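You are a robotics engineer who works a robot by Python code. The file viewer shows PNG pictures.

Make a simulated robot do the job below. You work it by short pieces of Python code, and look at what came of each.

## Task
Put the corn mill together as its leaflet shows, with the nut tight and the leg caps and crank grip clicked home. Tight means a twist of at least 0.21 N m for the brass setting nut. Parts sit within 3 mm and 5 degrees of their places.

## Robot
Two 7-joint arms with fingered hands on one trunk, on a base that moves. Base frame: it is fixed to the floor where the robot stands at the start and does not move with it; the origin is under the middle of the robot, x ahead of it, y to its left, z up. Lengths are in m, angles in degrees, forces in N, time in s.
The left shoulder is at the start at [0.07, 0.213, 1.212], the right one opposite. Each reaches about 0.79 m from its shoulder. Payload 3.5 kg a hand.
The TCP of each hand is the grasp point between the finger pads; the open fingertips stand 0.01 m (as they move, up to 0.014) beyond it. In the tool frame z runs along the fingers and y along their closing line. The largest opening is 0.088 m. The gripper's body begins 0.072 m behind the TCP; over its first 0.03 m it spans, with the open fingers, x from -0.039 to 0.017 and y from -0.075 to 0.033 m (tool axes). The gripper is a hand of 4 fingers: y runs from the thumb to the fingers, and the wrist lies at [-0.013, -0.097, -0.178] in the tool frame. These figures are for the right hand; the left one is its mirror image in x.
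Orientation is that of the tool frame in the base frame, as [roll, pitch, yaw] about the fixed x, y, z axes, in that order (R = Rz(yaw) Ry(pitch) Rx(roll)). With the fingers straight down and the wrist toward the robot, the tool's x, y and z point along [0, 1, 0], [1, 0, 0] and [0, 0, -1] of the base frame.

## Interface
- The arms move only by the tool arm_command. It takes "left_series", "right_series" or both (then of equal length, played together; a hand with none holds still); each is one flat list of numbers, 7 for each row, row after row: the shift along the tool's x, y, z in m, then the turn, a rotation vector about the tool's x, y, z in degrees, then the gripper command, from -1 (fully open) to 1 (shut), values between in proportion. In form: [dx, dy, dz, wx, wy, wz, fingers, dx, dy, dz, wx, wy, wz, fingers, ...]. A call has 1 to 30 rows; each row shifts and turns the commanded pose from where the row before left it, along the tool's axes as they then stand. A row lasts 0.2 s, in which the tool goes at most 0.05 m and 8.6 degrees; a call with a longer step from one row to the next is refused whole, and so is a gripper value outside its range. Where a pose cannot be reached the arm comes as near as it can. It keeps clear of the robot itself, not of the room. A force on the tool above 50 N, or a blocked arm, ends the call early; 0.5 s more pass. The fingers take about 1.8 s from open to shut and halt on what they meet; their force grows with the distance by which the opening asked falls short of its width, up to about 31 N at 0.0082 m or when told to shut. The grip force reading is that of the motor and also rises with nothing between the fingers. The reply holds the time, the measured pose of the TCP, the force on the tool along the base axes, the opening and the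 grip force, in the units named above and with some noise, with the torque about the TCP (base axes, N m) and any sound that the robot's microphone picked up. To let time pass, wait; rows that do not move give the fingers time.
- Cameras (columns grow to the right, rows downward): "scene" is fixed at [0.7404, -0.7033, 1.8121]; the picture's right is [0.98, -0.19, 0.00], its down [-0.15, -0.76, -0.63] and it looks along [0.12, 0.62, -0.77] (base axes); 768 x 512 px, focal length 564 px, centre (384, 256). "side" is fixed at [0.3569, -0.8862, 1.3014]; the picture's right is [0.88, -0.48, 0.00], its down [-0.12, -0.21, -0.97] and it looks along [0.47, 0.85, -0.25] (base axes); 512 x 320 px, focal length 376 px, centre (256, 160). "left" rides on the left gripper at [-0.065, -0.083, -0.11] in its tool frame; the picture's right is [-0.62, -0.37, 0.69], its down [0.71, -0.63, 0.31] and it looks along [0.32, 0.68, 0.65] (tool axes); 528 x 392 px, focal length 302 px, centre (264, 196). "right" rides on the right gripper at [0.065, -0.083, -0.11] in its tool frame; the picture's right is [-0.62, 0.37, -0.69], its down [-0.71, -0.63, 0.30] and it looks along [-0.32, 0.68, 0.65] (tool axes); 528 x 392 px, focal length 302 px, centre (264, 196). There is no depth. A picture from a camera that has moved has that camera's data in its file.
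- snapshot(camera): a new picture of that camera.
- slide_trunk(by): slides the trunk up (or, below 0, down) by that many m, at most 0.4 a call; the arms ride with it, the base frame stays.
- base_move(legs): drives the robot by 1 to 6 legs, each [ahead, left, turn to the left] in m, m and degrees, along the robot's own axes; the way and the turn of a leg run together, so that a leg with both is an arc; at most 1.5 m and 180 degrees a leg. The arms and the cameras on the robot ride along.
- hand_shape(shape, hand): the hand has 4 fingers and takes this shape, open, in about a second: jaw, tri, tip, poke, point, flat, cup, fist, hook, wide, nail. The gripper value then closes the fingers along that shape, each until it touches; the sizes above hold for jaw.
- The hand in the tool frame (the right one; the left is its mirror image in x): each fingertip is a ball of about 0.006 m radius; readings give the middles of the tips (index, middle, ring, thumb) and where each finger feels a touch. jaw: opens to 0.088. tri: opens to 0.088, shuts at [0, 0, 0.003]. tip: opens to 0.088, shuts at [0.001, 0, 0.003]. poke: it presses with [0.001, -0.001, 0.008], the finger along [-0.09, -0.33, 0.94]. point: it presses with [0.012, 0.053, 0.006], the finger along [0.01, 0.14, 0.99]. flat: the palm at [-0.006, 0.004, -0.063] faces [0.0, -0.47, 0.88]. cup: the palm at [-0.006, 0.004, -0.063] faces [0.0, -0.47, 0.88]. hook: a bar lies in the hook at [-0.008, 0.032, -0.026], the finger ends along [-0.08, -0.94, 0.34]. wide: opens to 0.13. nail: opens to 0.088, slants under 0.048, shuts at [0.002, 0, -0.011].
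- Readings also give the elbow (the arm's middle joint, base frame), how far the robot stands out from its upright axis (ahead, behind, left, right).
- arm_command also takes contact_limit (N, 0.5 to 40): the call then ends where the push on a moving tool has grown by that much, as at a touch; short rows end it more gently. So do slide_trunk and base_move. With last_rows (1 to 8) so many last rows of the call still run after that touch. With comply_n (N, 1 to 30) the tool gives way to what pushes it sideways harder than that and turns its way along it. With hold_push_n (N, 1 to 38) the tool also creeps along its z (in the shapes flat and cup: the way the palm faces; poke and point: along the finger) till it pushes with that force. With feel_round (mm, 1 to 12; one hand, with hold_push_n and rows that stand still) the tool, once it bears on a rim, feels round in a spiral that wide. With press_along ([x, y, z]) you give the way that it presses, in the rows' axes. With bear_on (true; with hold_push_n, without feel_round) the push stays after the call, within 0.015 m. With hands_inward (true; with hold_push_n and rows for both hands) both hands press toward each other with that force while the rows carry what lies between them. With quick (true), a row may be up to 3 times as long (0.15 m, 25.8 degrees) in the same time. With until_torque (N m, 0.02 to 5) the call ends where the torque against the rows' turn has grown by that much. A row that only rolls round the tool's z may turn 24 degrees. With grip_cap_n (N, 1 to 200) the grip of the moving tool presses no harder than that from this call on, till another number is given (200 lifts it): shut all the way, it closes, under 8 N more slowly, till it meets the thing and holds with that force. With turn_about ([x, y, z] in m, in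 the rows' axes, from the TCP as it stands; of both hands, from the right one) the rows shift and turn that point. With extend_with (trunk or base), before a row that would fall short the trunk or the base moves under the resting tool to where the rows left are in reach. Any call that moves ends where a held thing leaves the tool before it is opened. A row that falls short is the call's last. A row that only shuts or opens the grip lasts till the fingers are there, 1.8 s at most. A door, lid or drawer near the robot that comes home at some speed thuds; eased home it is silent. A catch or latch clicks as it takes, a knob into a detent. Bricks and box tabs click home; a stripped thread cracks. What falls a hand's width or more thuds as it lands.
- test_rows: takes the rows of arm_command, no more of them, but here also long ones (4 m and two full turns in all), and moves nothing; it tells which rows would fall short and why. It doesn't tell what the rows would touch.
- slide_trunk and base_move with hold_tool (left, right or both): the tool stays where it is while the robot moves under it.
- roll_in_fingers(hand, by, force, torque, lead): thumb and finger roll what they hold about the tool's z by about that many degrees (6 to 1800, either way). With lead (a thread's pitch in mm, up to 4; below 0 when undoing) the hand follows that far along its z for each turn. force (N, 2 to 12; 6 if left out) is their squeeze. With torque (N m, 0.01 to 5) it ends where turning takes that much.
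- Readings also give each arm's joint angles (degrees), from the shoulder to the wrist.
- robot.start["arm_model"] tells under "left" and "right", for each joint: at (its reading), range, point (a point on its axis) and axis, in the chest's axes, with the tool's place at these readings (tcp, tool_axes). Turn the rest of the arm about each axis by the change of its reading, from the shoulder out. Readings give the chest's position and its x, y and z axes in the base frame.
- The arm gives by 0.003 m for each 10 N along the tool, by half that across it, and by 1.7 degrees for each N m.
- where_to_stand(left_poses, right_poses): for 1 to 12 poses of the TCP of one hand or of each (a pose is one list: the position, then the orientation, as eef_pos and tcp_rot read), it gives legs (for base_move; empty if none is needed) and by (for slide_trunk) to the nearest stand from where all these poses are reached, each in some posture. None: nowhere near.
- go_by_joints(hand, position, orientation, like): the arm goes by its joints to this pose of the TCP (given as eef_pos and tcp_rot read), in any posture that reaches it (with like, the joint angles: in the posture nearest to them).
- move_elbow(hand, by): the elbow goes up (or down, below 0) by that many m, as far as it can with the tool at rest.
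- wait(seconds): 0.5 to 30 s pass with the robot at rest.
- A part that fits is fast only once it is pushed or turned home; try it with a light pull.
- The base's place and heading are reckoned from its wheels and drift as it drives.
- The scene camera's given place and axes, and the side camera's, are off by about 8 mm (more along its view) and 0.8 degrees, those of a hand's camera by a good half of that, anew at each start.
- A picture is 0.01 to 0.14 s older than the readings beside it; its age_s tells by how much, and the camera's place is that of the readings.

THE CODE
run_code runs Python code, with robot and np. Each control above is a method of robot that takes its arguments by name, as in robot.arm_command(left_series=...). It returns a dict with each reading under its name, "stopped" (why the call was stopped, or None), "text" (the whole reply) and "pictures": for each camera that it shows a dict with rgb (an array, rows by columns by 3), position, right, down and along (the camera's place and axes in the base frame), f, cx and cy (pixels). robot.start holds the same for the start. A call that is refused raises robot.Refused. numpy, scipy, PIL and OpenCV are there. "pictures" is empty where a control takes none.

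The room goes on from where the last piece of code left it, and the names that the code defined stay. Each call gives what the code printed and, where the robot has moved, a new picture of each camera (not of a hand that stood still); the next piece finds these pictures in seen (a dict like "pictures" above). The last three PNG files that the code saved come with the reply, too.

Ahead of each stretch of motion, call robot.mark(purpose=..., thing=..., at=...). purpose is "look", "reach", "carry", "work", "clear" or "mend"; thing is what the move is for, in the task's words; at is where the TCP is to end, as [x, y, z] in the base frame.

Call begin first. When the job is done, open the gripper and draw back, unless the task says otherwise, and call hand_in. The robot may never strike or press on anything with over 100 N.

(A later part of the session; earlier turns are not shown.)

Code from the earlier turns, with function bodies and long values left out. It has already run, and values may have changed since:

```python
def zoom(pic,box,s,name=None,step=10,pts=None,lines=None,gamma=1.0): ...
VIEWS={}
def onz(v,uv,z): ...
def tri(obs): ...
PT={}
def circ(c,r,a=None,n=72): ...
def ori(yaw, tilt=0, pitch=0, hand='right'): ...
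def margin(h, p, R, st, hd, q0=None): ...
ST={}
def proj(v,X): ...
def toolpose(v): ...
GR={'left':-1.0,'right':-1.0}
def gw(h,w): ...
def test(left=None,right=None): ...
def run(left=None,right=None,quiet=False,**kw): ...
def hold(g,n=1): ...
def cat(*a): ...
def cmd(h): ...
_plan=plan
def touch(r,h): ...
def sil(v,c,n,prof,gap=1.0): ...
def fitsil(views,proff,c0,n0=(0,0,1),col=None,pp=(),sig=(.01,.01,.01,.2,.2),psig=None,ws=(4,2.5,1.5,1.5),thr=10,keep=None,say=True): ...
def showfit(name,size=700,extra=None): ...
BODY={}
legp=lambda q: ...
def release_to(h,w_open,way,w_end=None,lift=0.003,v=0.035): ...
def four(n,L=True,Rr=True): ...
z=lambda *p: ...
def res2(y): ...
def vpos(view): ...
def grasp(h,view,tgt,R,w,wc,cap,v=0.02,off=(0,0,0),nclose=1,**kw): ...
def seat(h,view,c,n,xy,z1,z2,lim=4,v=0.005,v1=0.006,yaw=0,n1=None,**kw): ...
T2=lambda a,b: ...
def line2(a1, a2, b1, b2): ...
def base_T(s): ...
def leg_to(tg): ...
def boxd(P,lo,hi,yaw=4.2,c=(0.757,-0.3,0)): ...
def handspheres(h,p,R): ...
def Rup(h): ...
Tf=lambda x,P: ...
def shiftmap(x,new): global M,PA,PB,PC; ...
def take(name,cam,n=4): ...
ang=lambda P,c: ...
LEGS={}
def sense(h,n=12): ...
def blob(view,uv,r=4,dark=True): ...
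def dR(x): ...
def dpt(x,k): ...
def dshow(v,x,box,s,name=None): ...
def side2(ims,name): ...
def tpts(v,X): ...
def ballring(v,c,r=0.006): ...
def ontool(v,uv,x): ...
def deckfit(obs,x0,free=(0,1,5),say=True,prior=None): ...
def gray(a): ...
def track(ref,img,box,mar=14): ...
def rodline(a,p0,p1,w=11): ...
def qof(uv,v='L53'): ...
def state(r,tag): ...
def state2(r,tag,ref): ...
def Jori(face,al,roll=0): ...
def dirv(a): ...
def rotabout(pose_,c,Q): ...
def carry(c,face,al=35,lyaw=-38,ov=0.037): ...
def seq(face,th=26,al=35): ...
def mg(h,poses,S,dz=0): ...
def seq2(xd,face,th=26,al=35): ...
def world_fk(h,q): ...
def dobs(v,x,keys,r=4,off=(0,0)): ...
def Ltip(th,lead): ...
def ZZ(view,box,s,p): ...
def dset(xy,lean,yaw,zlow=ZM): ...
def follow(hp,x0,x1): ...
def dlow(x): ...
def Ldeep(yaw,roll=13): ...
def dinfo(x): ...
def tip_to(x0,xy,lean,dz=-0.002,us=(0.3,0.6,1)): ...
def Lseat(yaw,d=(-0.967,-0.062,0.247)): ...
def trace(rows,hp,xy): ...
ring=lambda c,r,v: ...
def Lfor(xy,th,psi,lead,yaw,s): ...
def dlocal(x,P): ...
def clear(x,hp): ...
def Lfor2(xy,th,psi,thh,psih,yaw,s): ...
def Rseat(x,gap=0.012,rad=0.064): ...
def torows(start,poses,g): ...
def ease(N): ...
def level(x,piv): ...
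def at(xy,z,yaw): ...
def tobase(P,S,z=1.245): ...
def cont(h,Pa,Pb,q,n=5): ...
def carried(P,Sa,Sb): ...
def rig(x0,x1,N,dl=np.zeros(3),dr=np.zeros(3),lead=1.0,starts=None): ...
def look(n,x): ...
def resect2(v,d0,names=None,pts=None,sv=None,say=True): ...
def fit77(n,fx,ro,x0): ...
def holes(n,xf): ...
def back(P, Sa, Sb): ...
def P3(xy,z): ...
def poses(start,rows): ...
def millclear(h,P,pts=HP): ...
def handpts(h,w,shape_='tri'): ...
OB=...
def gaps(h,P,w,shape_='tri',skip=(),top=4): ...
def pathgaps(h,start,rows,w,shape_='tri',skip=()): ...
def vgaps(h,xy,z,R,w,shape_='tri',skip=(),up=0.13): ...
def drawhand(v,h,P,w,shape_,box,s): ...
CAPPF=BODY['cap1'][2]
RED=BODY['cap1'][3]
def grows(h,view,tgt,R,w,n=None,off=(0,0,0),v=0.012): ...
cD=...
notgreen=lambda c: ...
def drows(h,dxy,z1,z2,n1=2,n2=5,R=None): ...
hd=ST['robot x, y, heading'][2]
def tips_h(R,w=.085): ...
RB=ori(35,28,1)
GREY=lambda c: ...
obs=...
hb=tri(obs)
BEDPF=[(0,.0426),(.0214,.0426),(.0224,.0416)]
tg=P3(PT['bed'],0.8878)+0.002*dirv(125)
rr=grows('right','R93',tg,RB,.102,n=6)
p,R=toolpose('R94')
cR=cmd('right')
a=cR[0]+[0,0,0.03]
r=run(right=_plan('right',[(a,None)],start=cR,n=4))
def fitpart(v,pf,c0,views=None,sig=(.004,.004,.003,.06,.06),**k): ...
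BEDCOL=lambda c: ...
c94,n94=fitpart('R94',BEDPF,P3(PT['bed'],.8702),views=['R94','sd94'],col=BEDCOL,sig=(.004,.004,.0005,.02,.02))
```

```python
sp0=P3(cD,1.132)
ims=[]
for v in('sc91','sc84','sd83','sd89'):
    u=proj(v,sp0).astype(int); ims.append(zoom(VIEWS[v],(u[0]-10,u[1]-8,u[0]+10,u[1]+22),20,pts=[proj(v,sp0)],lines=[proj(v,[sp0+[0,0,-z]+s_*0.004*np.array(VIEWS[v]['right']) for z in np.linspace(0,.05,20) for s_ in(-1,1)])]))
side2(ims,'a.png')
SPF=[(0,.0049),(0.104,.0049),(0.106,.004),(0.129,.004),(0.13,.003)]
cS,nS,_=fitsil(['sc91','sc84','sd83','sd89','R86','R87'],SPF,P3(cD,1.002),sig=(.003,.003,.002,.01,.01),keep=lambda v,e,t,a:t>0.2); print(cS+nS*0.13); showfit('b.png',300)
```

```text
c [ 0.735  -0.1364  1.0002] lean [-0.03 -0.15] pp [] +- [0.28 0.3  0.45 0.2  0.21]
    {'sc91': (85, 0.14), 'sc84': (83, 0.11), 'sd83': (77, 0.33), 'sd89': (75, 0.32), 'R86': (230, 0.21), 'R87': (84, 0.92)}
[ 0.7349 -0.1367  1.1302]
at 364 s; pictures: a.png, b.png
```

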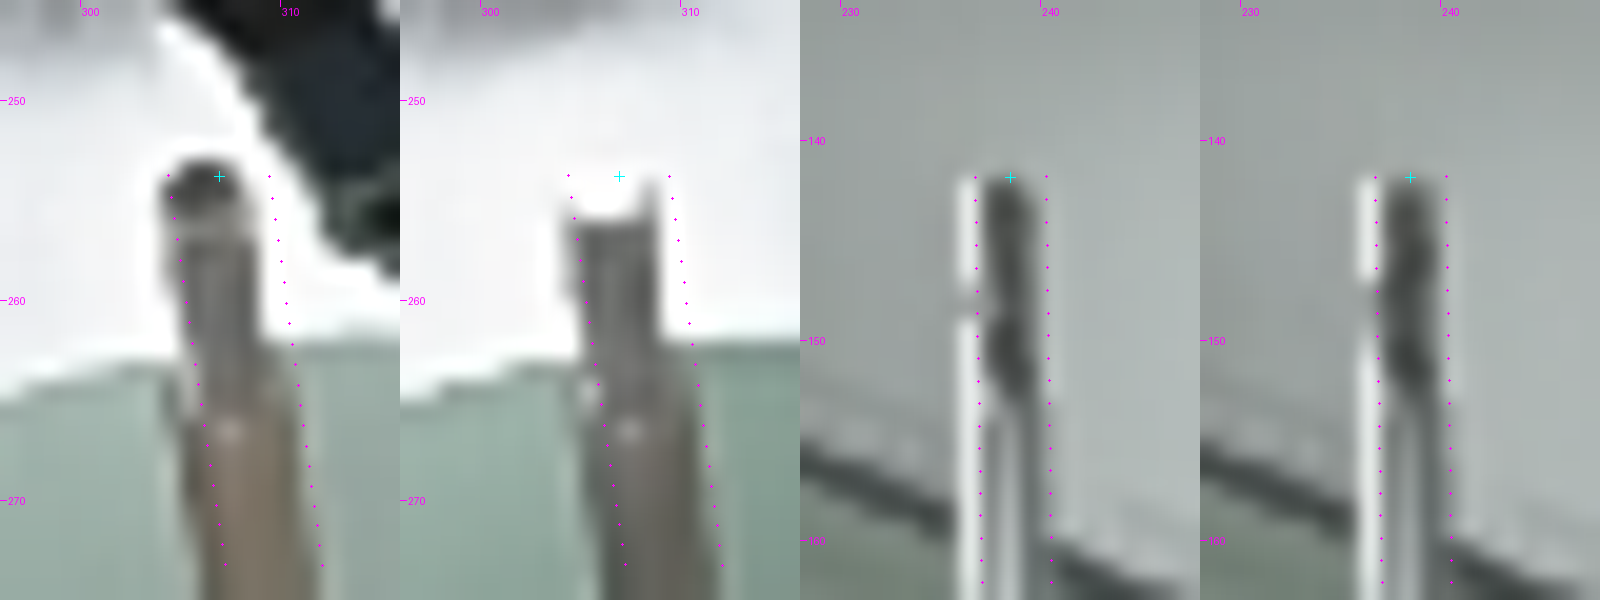

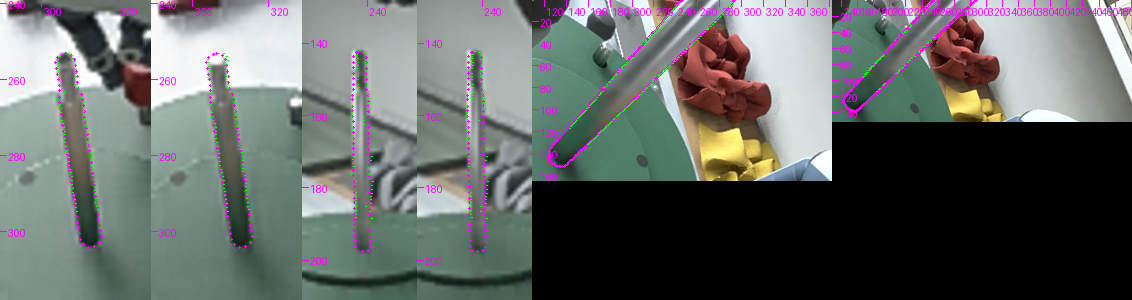

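```python
SP=np.array([0.735,-0.1366,1.1315]); OB['spindle']=(SP[:2],.005,1.0,1.132)
for k in 'ABC': BODY['dcap'+k]=(P3(LEGS[k],.9952),np.array([0,0,1.]),CAPPF,RED)
for k in('cap1','cap2','cap3'): BODY.pop(k)
for k in 'ABC':
    c,_,_=fitsil(['sc94','sd94','sc93','sd93'] if k!='C' else ['sc91','sd93','sd94','sc92'],CAPPF,BODY['dcap'+k][0],col=RED,sig=(.002,.002,.001,.001,.001)); BODY['dcap'+k]=(c,np.array([0,0,1.]),CAPPF,RED)
OB.pop('bed')
hold_off=np.array([-0.011,-0.0007,0.0147])
cR=cmd('right'); RM=ori(33,28,1); tR=(SP+[0,0,0.011]-RM@hold_off,RM); print(tR[0])
wR=[(P3((0.90,-0.114),1.04),None),(P3((0.84,-0.123),1.165),RM),(tR[0]+[0.02,0.003,0.012],RM),tR]
rr=_plan('right',wR,start=cR,v=0.033); print(len(rr),pathgaps('right',cR,rr,.085,'wide')); t=test(right=rr)
print([round(float(np.hypot(max(np.linalg.norm((P[0]+P[1]@hold_off-SP)[:2])-.047,0),max((P[0]+P[1]@hold_off)[2]-SP[2],0)))*1e3) for P in poses(cR,rr)])
robot.mark(purpose='carry',thing='bed stone',at=[float(v) for v in tR[0]])
r=run(right=rr); touch(r,'right')
four('96',L=False)
p,R=toolpose('R96'); c96,n96=fitpart('R96',BEDPF,p+R@hold_off,views=['R96'],col=BEDCOL,sig=(.003,.003,.0005,.01,.01))
side2([zoom(VIEWS['sd96'],(205,105,275,165),11,pts=[proj('sd96',c96),proj('sd96',SP)],lines=[sil('sd96',c96,n96,BEDPF,2)[2]]),zoom(VIEWS['sc96'],(260,200,355,290),7.3,pts=[proj('sc96',c96+n96*.0224),proj('sc96',SP)],lines=[sil('sc96',c96,n96,BEDPF,2)[2]])],'a.png')
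```

```text
c [ 0.7711 -0.0665  0.9951] lean [ 0. -0.] pp [] +- [0.28 0.86 0.93 0.06 0.06]
    {'sc94': (28, 0.11), 'sc93': (29, 0.1)}
c [ 0.6574 -0.1397  0.9954] lean [-0.  0.] pp [] +- [0.32 0.87 0.55 0.06 0.06]
    {'sc94': (21, 0.15), 'sd94': (24, 0.17), 'sd93': (24, 0.16)}
c [ 0.7763 -0.2013  0.9952] lean [-0.  0.] pp [] +- [0.27 0.5  0.55 0.06 0.06]
    {'sc91': (39, 0.22), 'sd93': (21, 0.11), 'sd94': (21, 0.13), 'sc92': (39, 0.19)}
[ 0.7338 -0.134   1.1607]
14 [(26, 'deck', 2), (35, 'spindle', 10), (40, 'mat', 0), (44, 'base', 0), (52, 'capC', 0)]
TEST every row is in reach
right fingertips at the last pose, as now bent (base frame): [[0.768, -0.105, 1.161], [0.775, -0.115, 1.153], [0.78, -0.128, 1.151], [0.693, -0.159, 1.158]]
[126, 126, 124, 123, 120, 114, 102, 87, 70, 51, 27, 23, 18, 11]
t 367.8 stopped None
  > right joints allow a turn about the tool's z of: [120.0, -140.0]
  right [0.7347, -0.1341, 1.1606] [179.0, -28.1, 123.8] F [-0.1, -0.3, -3.3] T [0.02, -0.03, 0.01] w 0.0792 g 18.3 q [130.2, 46.1, 58.6, 111.3, 29.8, -20.1, -34.0] el [0.5074, -0.4738, 1.3775]
   cam-tcp [ 0.7339 -0.1343  1.159 ] [179.17 -27.97 123.56]
[[0.0053, 0.0443, 0.0023], [-0.0098, 0.0445, 0.0039], [-0.0225, 0.0426, -0.0006], [-0.0013, -0.0481, 0.0012]] ['right_touch: [[0.0048, 0.0409, -0.0013], [-0.0101, 0.0416, 0.0026], [-0.0219, 0.0375, 0.0014], [0.0003, -0.0429, -0.0037]]']
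c [ 0.7348 -0.1369  1.141 ] lean [ 0.26 -0.85] pp [] +- [0.11 0.08 0.21 0.39 0.3 ]
    {'R96': (226, 0.19)}
   in tool [-0.0109 -0.0009  0.0147] [ 0.4557  0.0085 -0.8901]
at 368 s; pictures: scene, right, side, a.png
```

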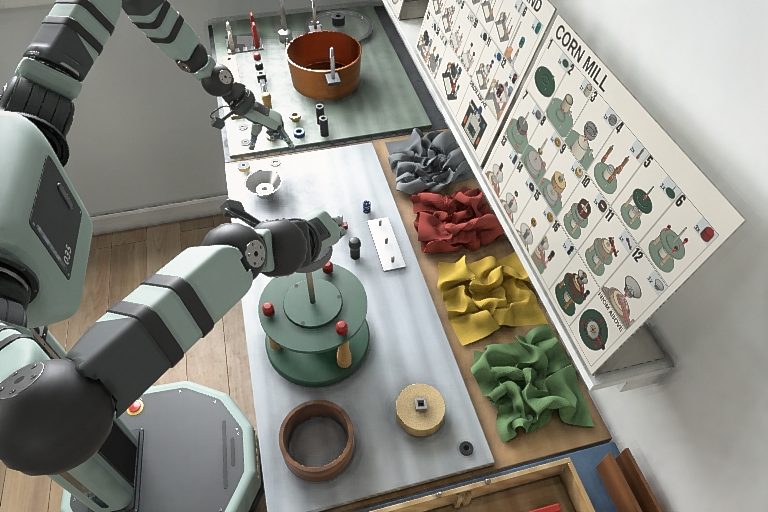

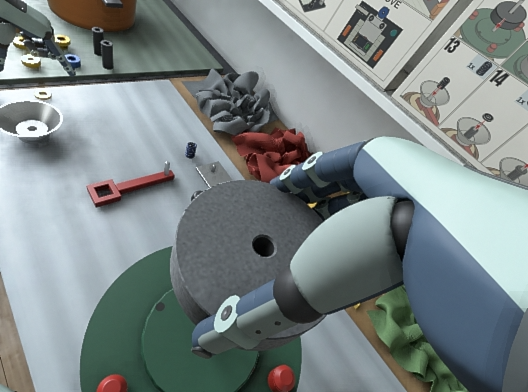

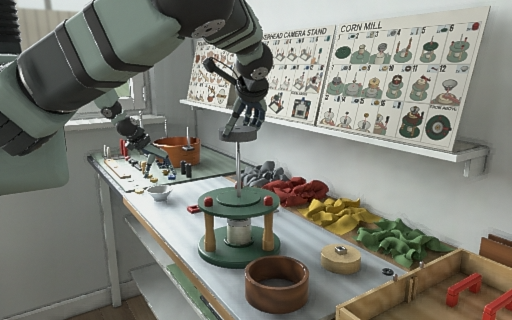

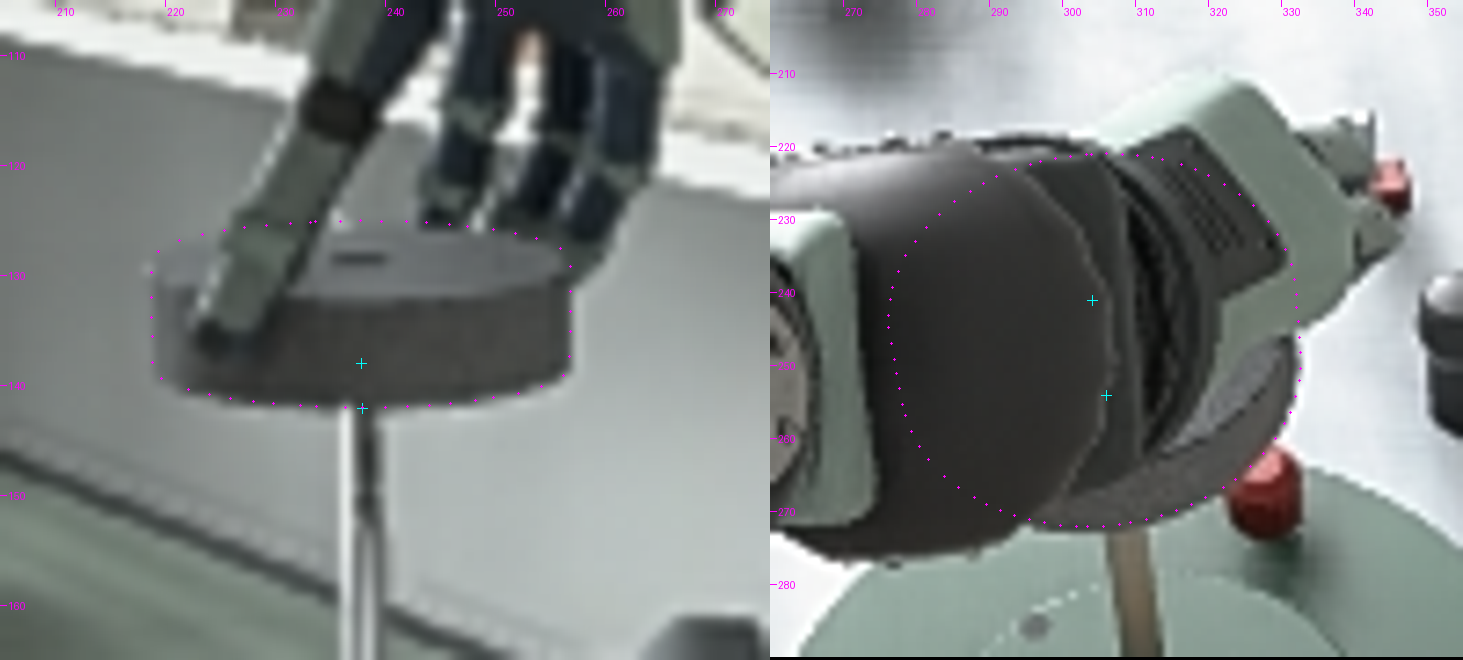

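```python
cs,ns,_=fitsil(['sd96','sc96'],BEDPF,c96,sig=(.003,.003,.002,.01,.01),col=lambda c:(abs(c[...,0]-c[...,1])<9)&(abs(c[...,2]-c[...,0])<12)&(c.sum(-1)<330))
d=SP[:2]-(0.5*cs[:2]+0.5*c96[:2]); print(d)
cR=cmd('right'); a=cR[0]+[d[0],d[1],-0.005]; b_=a+[0,0,-0.033]; e=a+[0,0.0002,-0.1365]
rr=cat(_plan('right',[(a,None)],start=cR,n=1,ease=False),_plan('right',[(b_,None)],start=(a,cR[1]),n=8,ease=False),_plan('right',[(e,None)],start=(b_,cR[1]),n=20,ease=False))
robot.mark(purpose='carry',thing='bed stone',at=[float(v) for v in e])
r=run(right=rr,contact_limit=4); touch(r,'right')
four('97',L=False)
zoom(VIEWS['sd97'],(190,115,290,225),8,'a.png')
```

```text
c [ 0.7343 -0.1385  1.1405] lean [-0.01 -0.17] pp [] +- [0.35 0.52 0.47 0.49 0.5 ]
    {'sd96': (55, 0.08), 'sc96': (56, 0.14)}
[0.0005 0.0011]
t 374.1 stopped None
  > right joints allow a turn about the tool's z of: [140.0, -210.0]
  right [0.7342, -0.1319, 1.0207] [179.0, -28.1, 123.9] F [-0.5, -1.9, 1.0] T [-0.1, 0.16, 0.0] w 0.0784 g 18.1 q [113.0, 44.2, 50.5, 111.3, 16.5, -6.0, -45.2] el [0.5433, -0.4672, 1.3207]
   cam-tcp [ 0.7331 -0.1317  1.0198] [178.95 -28.03 123.68]
[[0.0053, 0.0443, 0.0023], [-0.0096, 0.0452, 0.0026], [-0.0232, 0.0418, 0.0005], [0.0006, -0.0474, 0.0017]] ['right_touch: [[0.0052, 0.041, -0.0001], [-0.0098, 0.0412, 0.0032], [-0.0221, 0.0378, 0.0021], [0.0005, -0.0436, -0.004]]']
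at 374 s; pictures: scene, right, side, a.png
```

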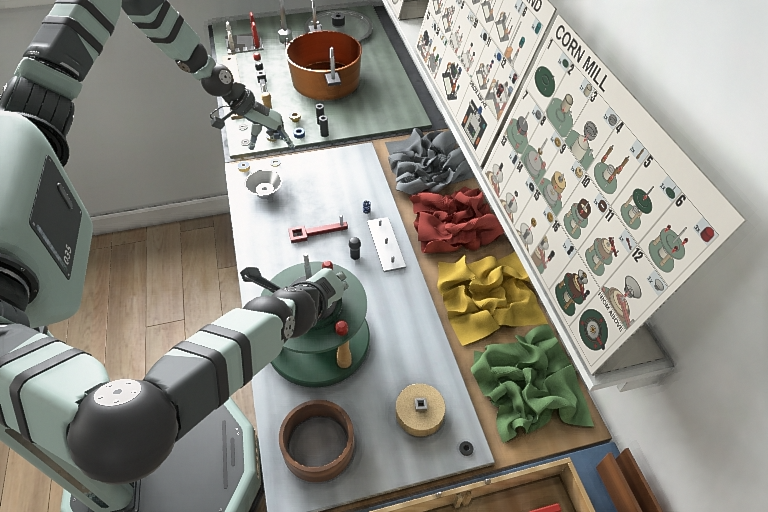

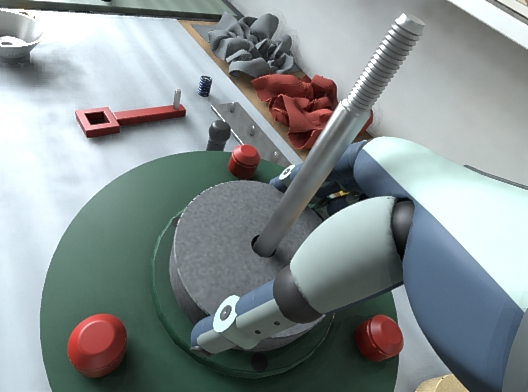

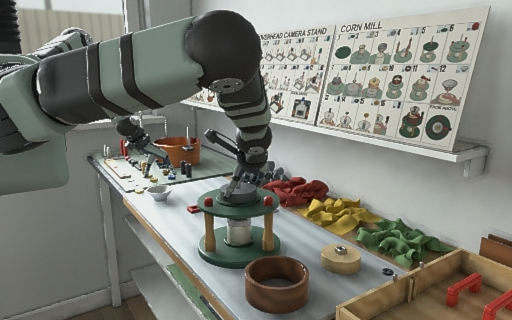

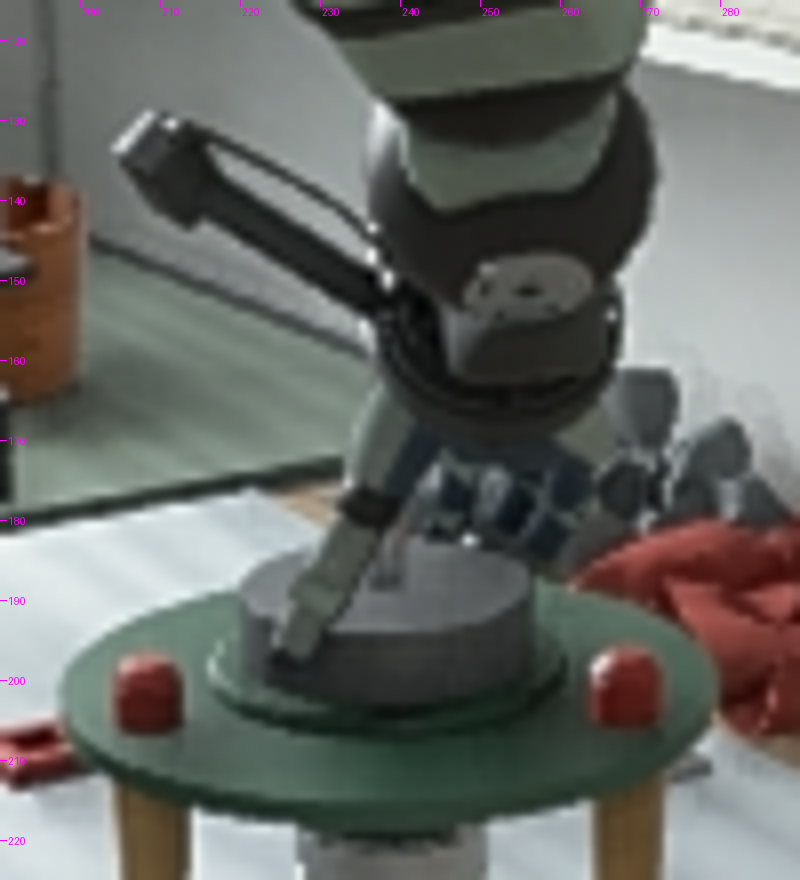

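```python
OB['bed']=(SP[:2],.0426,1.002,1.024)
cR=cmd('right'); RR_=ori(17,28,1); tR=(P3(PT['run'],0.945),RR_)
a=cR[0]+[0,-0.0012,0.001]
wR=[(a-0.035*cR[1][:,2]+[0,0,0.005],None),(P3((0.80,-0.235),1.075),ori(26,28,1)),(P3((0.88,-0.31),1.01),RR_),tR]
rr=cat(_plan('right',[(a,None)],start=cR,n=1,ease=False),hold(gw('right',.104),1),_plan('right',wR,start=(a,cR[1]))); rr[1:,6]=gw('right',.104); rr[6:,6]=gw('right',.11)
print(len(rr),pathgaps('right',cR,rr,.104,'wide',skip=('boss',))); t=test(right=rr)
robot.mark(purpose='clear',thing='bed stone',at=[float(v) for v in tR[0]])
r=run(right=rr)
four('98')
YEL=lambda c:(c[...,0]>c[...,2]*1.25)&(c[...,1]>c[...,2]*1.1)
cU,nU,ppU=fitsil(['R98','R83','sd98','sc97','sd97'],lambda q:[(0,q[0]),(q[1]-.001,q[0]),(q[1],q[0]-.001)],P3(PT['run'],.8705),pp=(.0437,.026),sig=(.003,.003,.0004,.002,.002),col=YEL)
showfit('b.png',330)
u=proj('R98',PT['run']).astype(int); zoom(VIEWS['R98'],(u[0]-45,u[1]-45,u[0]+45,u[1]+45),10,'a.png')
```

```text
14 [(7, 'bed', 0), (11, 'deck', 0), (11, 'spindle', 0), (21, 'capA', 0), (23, 'capB', 0)]
TEST every row is in reach
right fingertips at the last pose, as now bent (base frame): [[0.934, -0.3, 0.946], [0.938, -0.313, 0.939], [0.939, -0.325, 0.934], [0.846, -0.332, 0.943]]
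t 378.4 stopped None
  > right joints allow a turn about the tool's z of: [80.0, -30.0]
  right [0.8927, -0.3184, 0.9447] [178.6, -28.0, 107.7] F [0.2, 0.4, 0.0] T [-0.01, -0.01, -0.01] w 0.1042 g 0.0 q [93.8, 40.9, 48.3, 59.3, 5.2, -32.1, -49.6] el [0.5658, -0.4559, 1.2437]
   cam-tcp [ 0.8913 -0.3182  0.944 ] [178.75 -28.06 107.55]
c [ 0.8915 -0.3174  0.8708] lean [0.   0.01] pp [0.0432 0.0277] +- [0.14 0.09 0.26 0.11 0.11]
    {'R98': (237, 0.21), 'R83': (204, 0.41), 'sd98': (84, 0.3), 'sc97': (128, 0.26), 'sd97': (88, 0.36)}
at 378 s; pictures: scene, right, side, b.png, a.png
```

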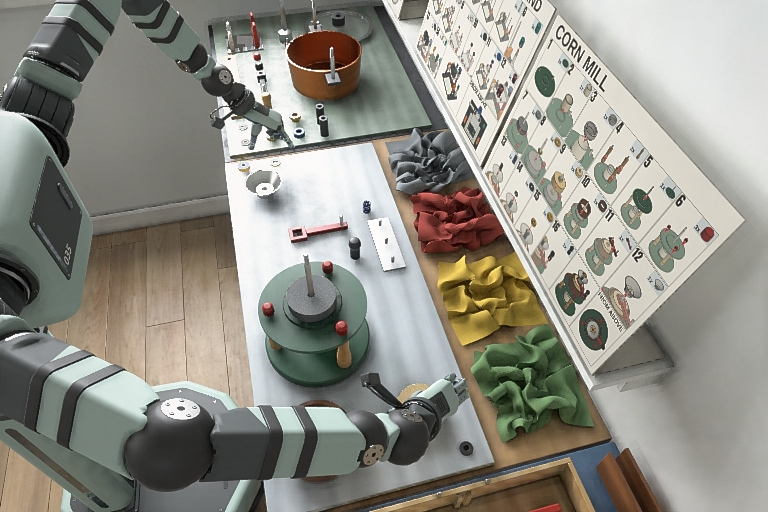

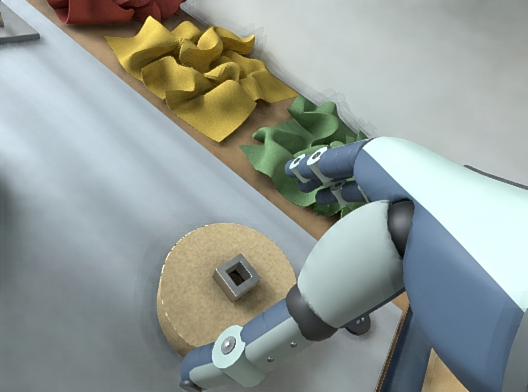

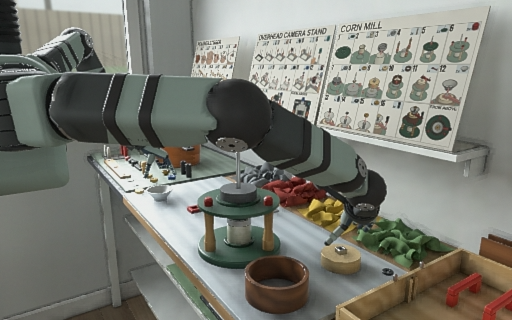

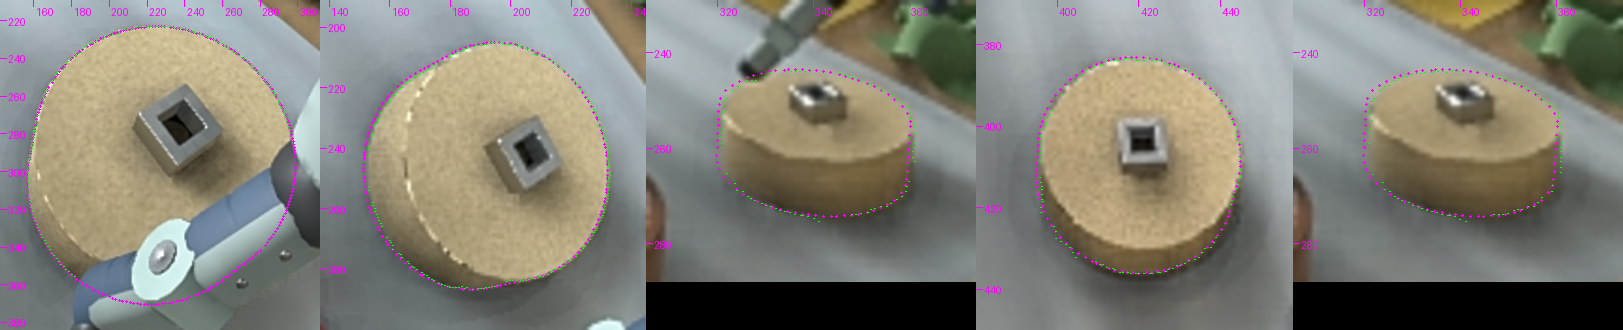

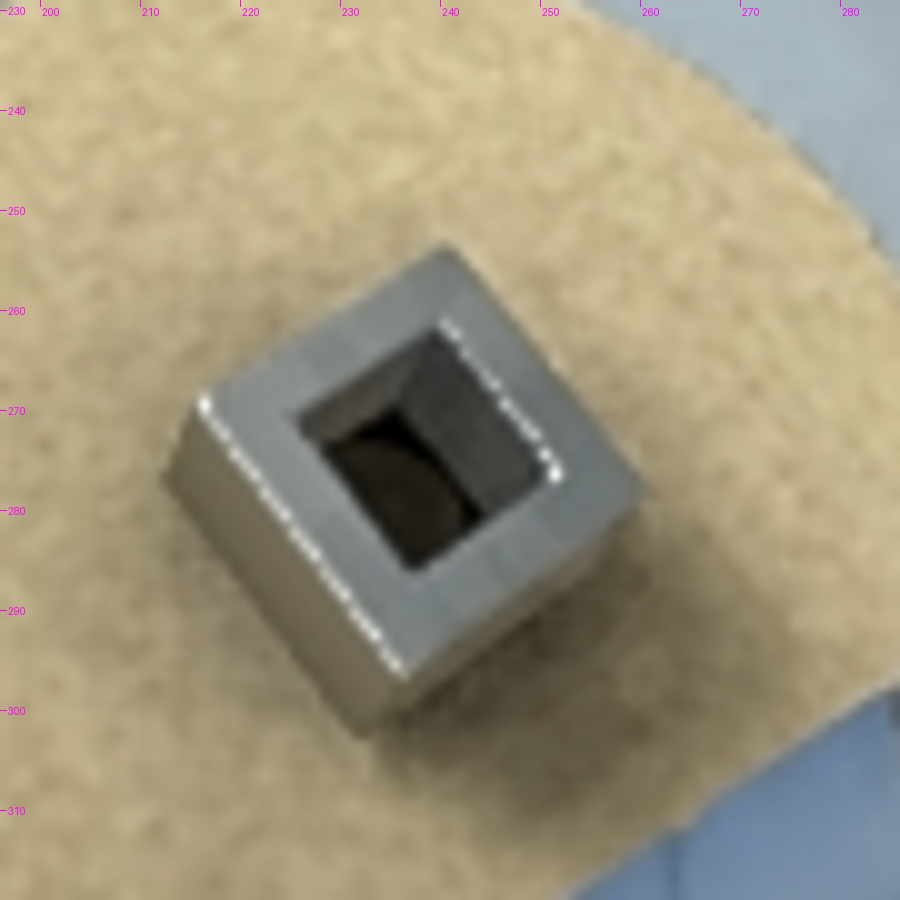

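```python
PT['run']=np.array([0.8915,-0.3176,0.909]); RUNPF=[(0,.0432),(.0267,.0432),(.0277,.0422)]
K=np.array([onz('R98',uv,.909) for uv in[(240.7,253.3),(260.5,277.8),(236.3,296.8),(216,268.8)]]); E=np.roll(K,-1,0)-K
print(K.mean(0),np.linalg.norm(E,axis=1),np.degrees(np.arctan2(E[:,1],E[:,0]))%90)
BRASS=lambda c:(c[...,0]>c[...,2]*1.5)
cW,nW,ppW=fitsil(['L98','L89'],lambda q:[(0,q[0]-.0004),(.0004,q[0]),(q[1]-.0004,q[0]),(q[1],q[0]-.0004)],P3(PT['wash']+[.001,0,0],.8712),pp=(.0125,.004),sig=(.003,.003,.0001,.001,.001),col=BRASS); showfit('a.png',400,extra=circ(P3(cW,.8712+ppW[1]),.0062,n=30))
stw=np.array(ST['chest position'])
for y in(-20,-35,-50):
    R=ori(y,27,hand='left'); print(y,[int(margin('left',P3(SP,z),R,stw,hd,np.array([130,0,25,100,-20,0,-45.]))[0]) for z in(1.145,1.03)],vgaps('left',SP,1.03,R,.025,'nail',up=.11))
print(vgaps('left',cW,.875,ori(-10,14,hand='left'),.035,'nail',skip=('mat',)))
```

```text
[ 0.8915 -0.3173  0.909 ] [0.0193 0.0195 0.0198 0.0191] [82.3134 83.5663 81.052  81.9547]
c [0.6961 0.3924 0.8712] lean [ 0. -0.] pp [0.0129 0.0044] +- [0.19 0.13 0.1  0.06 0.06]
    {'L98': (69, 0.52), 'L89': (112, 0.11)}
-20 [36, 37] [(-3, 'bed'), (8, 'spindle'), (19, 'boss'), (26, 'deck')]
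-35 [43, 43] [(-3, 'bed'), (8, 'spindle'), (19, 'boss'), (26, 'deck')]
-50 [44, 45] [(-3, 'bed'), (8, 'spindle'), (19, 'boss'), (26, 'deck')]
[(33, 'nut'), (57, 'hop'), (240, 'spring'), (249, 'cpin')]
at 378 s; pictures: a.png
```

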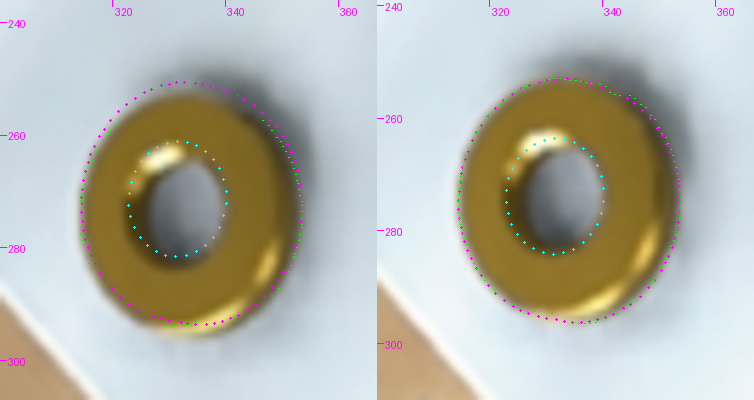

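```python
RW=ori(-15,14,hand='left'); wc=np.array([0.6961,0.3927,0.8835])
rl=grows('left','L98',wc,RW,.037,n=5,off=(-0.001,0,-0.001)); rl[:2,6]=gw('left',.05)
robot.mark(purpose='reach',thing='brass washer',at=[float(v) for v in wc])
r=run(left=rl); touch(r,'left')
take('L99','left'); p,R=toolpose('L99'); T=np.array(r['left_fingertips'])[[0,3]]@R.T+p; print(T,T.mean(0))
WPF=[(0,.0125),(.0004,.0129),(.004,.0129),(.0044,.0125)]
cW2,_,_=fitsil(['L99'],WPF,cW,sig=(.003,.003,.0001,.001,.001),col=BRASS); zoom(VIEWS['L99'],(220,180,360,320),5,'a.png')
```

```text
left err [-1.3492  0.6451  0.0906]
t 379.9 stopped None
  > left joints allow a turn about the tool's z of: [70.0, -190.0]
  left [0.698, 0.3934, 0.8829] [-179.9, 14.1, 75.0] F [0.3, -1.2, 0.1] T [0.04, 0.02, 0.01] w 0.0398 g 4.4 q [119.6, 59.2, -12.4, 83.0, -28.1, -20.8, -58.7] el [0.4717, 0.4038, 1.2901]
   cam-tcp [0.6982 0.3942 0.8811] [-179.75   14.12   75.07]
[[-0.0009, 0.024, -0.0108], [0.008, -0.0031, -0.0398], [0.0213, -0.005, -0.0468], [-0.001, -0.0286, -0.0115]] []
[[0.7219 0.3897 0.8917]
 [0.6711 0.4034 0.8926]] [0.6965 0.3966 0.8922]
c [0.6961 0.393  0.8712] lean [0. 0.] pp [] +- [0.09 0.07 0.1  0.06 0.06]
    {'L99': (121, 0.07)}
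at 380 s; pictures: scene, left, side, a.png
```

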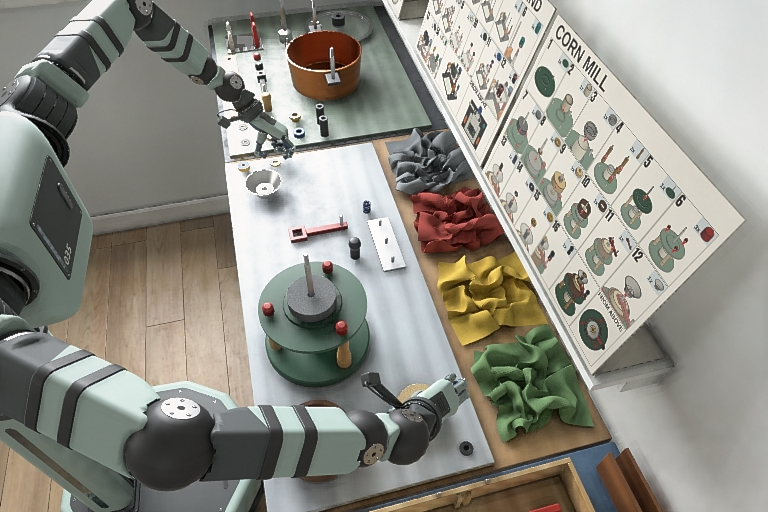

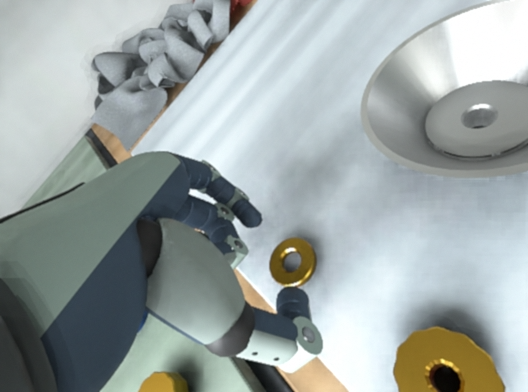

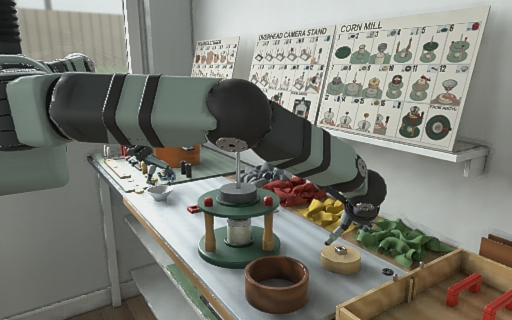

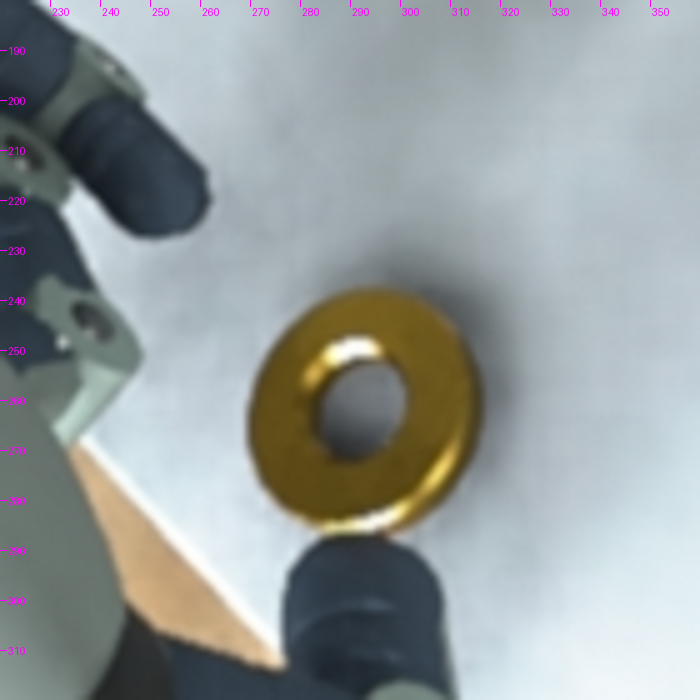

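```python
rl=drows('left',(-0.0006,-0.0036),0.006,0.0115,n1=1,n2=1)
robot.mark(purpose='reach',thing='brass washer',at=[0.6975,0.3905,0.868])
r=run(left=rl); touch(r,'left')
dn=(RW.T@np.array([0,0,-1.])).tolist()
r=run(left=hold(GR['left'],3),hold_push_n=3,press_along=dn); touch(r,'left')
take('L100','left'); p,R=toolpose('L100'); T=np.array(r['left_fingertips'])[[0,3]]@R.T+p; print(T,T.mean(0))
cW2,_,_=fitsil(['L100'],WPF,cW2,sig=(.003,.003,.0001,.001,.001),col=BRASS); zoom(VIEWS['L100'],(200,170,340,310),5,'a.png')
```

```text
t 380.8 stopped None
  > left joints allow a turn about the tool's z of: [70.0, -190.0]
  left [0.6975, 0.3892, 0.8704] [-179.9, 14.1, 75.0] F [-0.4, -0.2, -0.3] T [-0.04, 0.04, 0.0] w 0.0374 g 0.1 q [116.3, 59.3, -10.2, 82.4, -28.6, -19.7, -59.0] el [0.4731, 0.4039, 1.2853]
   cam-tcp [0.6977 0.3898 0.8697] [-179.83   14.21   75.04]
[[-0.0011, 0.0241, -0.0101], [0.0071, -0.0034, -0.0394], [0.0206, -0.006, -0.0457], [0.0003, -0.0251, -0.0109]] []
t 381.9 stopped None
  > left joints allow a turn about the tool's z of: [70.0, -190.0]
  left [0.697, 0.3888, 0.8676] [180.0, 14.1, 74.9] F [0.2, 0.5, 2.5] T [0.01, -0.01, 0.02] w 0.0372 g 0.1 q [115.1, 59.3, -9.3, 82.0, -28.8, -19.5, -59.0] el [0.4735, 0.402, 1.2827]
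   cam-tcp [0.6981 0.3906 0.8668] [-179.93   14.1    75.1 ]
[[-0.001, 0.024, -0.0104], [0.0071, -0.0034, -0.0394], [0.0206, -0.006, -0.0457], [-0.0009, -0.0252, -0.0122]] ['left_touch: [[0.0034, 0.0215, -0.0052], -, -, [0.0028, -0.0212, -0.0055]]']
[[0.7217 0.3859 0.8771]
 [0.6743 0.3991 0.8789]] [0.698  0.3925 0.878 ]
c [0.6969 0.3939 0.8712] lean [ 0. -0.] pp [] +- [0.11 0.08 0.1  0.06 0.06]
    {'L100': (119, 0.16)}
at 382 s; pictures: scene, left, side, a.png
```

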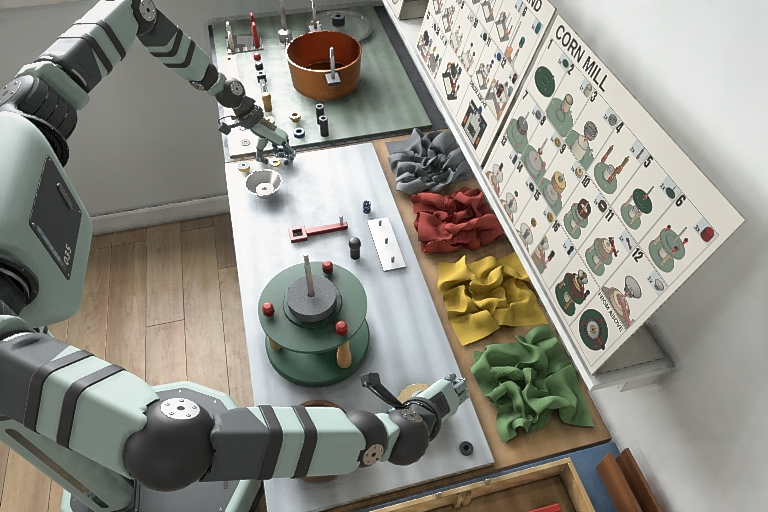

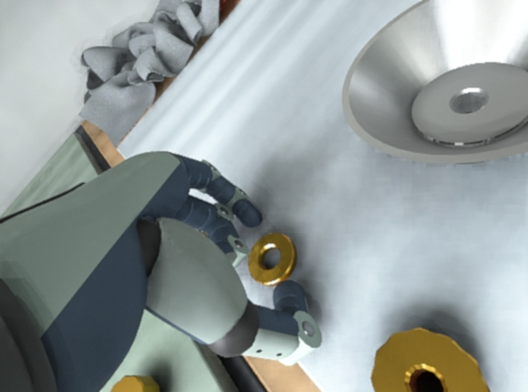

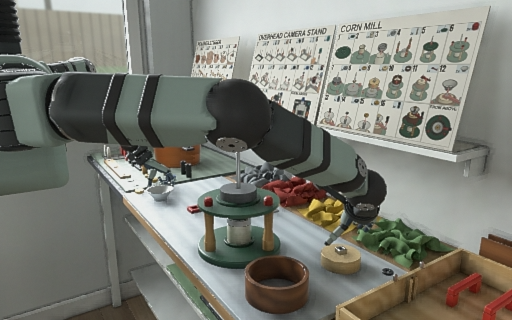

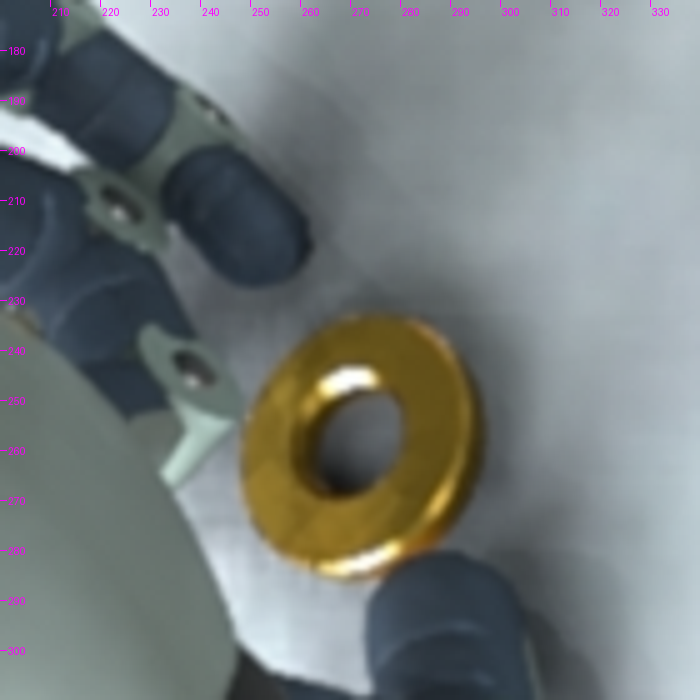

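```python
r=run(left=hold(1.,3),hold_push_n=3,press_along=dn,grip_cap_n=5); touch(r,'left')
cL=cmd('left'); a=cL[0]+[0,0,0.026]
robot.mark(purpose='carry',thing='brass washer',at=[float(v) for v in a])
r=run(left=_plan('left',[(a,None)],start=cL,n=4)); touch(r,'left')
take('L101','left'); p,R=toolpose('L101')
cw,nw=fitpart('L101',WPF,p+R@np.array([0.0035,0,-0.004]),col=BRASS,sig=(.003,.003,.002,.15,.15)); showfit('b.png',500); zoom(VIEWS['L101'],(200,170,340,310),5,'a.png')
```

```text
t 383.0 stopped None
  > left joints allow a turn about the tool's z of: [70.0, -190.0]
  left [0.6971, 0.3893, 0.8672] [180.0, 14.0, 75.0] F [0.5, 0.6, 4.4] T [0.03, -0.01, -0.01] w 0.0202 g 4.9 q [114.9, 59.4, -9.1, 81.7, -28.8, -19.6, -58.9] el [0.4742, 0.4028, 1.2803]
   cam-tcp [0.6982 0.3912 0.8663] [-179.9    14.08   75.12]
[[-0.0026, 0.0143, -0.0102], [0.0071, -0.0034, -0.0394], [0.0206, -0.006, -0.0457], [-0.0017, -0.019, -0.0105]] ['left_touch: [[0.0002, 0.01, -0.007], -, -, [0.0001, -0.0141, -0.0071]]']
t 384.2 stopped None
  > left joints allow a turn about the tool's z of: [80.0, -200.0]
  left [0.6958, 0.3888, 0.8921] [-179.9, 14.1, 75.1] F [0.8, -0.8, -0.3] T [0.02, -0.01, -0.02] w 0.0179 g 3.2 q [123.5, 58.3, -15.4, 85.8, -27.7, -20.1, -58.7] el [0.4682, 0.4035, 1.3034]
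   cam-tcp [0.6958 0.3889 0.8912] [-179.78   14.13   75.01]
[[-0.0026, 0.0143, -0.0102], [0.0068, -0.0033, -0.0444], [0.0219, -0.0047, -0.0519], [-0.0019, -0.0172, -0.0108]] ['left_touch: [[-0.0018, 0.0113, -0.0083], -, -, [0.0004, -0.0125, -0.0047]]']
c [0.6966 0.3913 0.893 ] lean [-6.2  -3.33] pp [] +- [0.53 0.11 0.67 1.75 2.07]
    {'L101': (95, 0.07)}
   in tool [ 0.002   0.0001 -0.0024] [-0.3234 -0.0929 -0.9417]
at 384 s; pictures: scene, left, side, b.png, a.png
```

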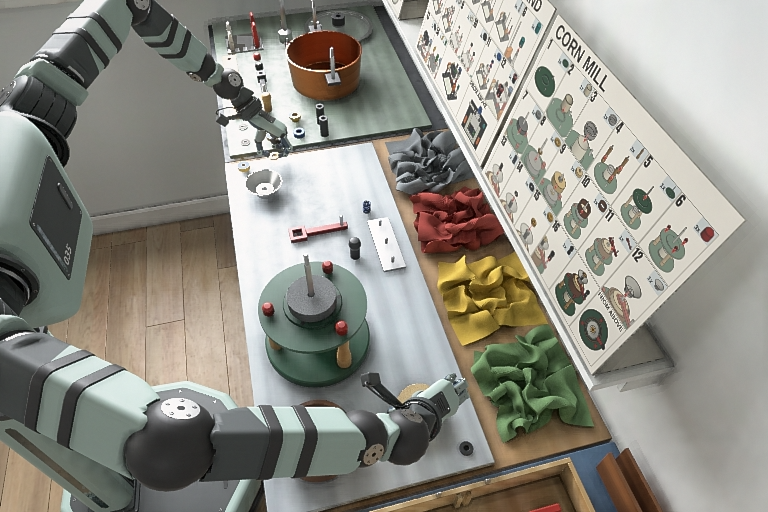

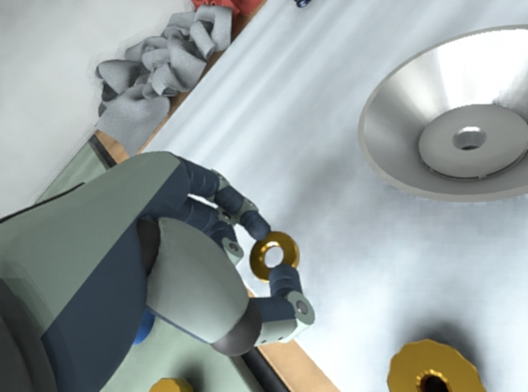

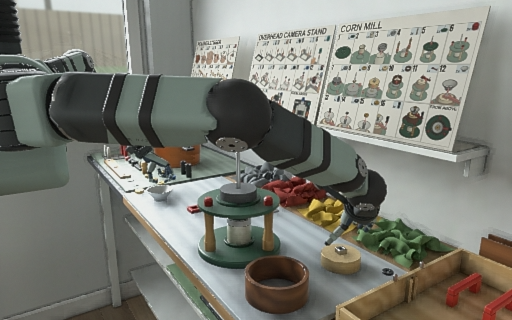

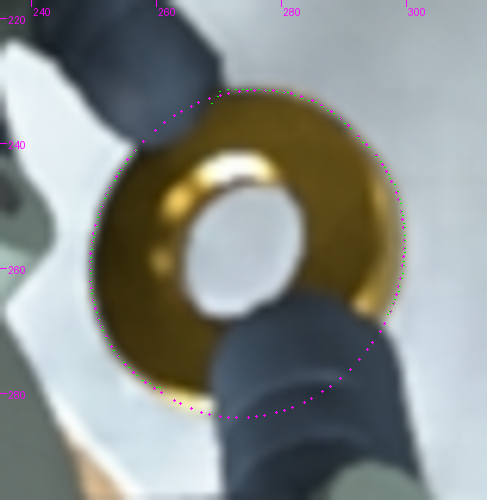

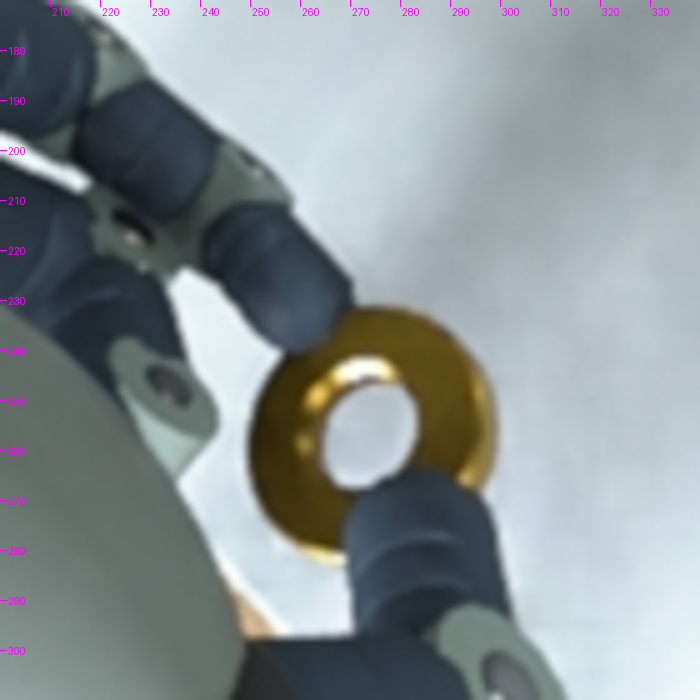

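```python
take('L101b','left'); print(track('L101','L101b',(262,228,304,262),8) if False else '')
p,R=toolpose('L101b'); cw,nw=fitpart('L101b',WPF,p+R@np.array([0.002,0,-0.0024]),col=BRASS,sig=(.003,.003,.001,.15,.15))
woff=np.array([0.002,0.0001,-0.0024])
cL=cmd('left'); RWM=ori(-35,22,hand='left'); tL=(SP+[0,0,0.011]-RWM@woff,RWM); print(tL[0],RWM@(R.T@nw))
wL=[(P3((0.70,0.36),0.98),None),(P3((0.72,0.12),1.13),ori(-27,19,hand='left')),(tL[0]+[-0.003,0.04,0.016],RWM),tL]
rl=_plan('left',wL,start=cL,v=0.036); print(len(rl),pathgaps('left',cL,rl,.02,'nail')); t=test(left=rl)
zoom(VIEWS['L101b'],(200,170,340,310),4,'a.png')
```

```text
c [0.6966 0.3913 0.8929] lean [-6.22 -3.52] pp [] +- [0.46 0.1  0.58 1.68 2.02]
    {'L101b': (96, 0.06)}
   in tool [ 0.0021  0.0002 -0.0023] [-0.3265 -0.0923 -0.9407]
[ 0.7333 -0.1388  1.141 ] [-0.0471  0.0936  0.9945]
20 [(7, 'spindle', 18), (25, 'mat', 0), (49, 'nut', 0), (51, 'hop', 1), (108, 'bed', 19)]
TEST every row is in reach
left fingertips at the last pose, as now bent (base frame): [[0.745, -0.146, 1.151], [0.744, -0.118, 1.18], [0.751, -0.104, 1.181], [0.72, -0.127, 1.152]]
at 384 s; pictures: scene, side, a.png
```

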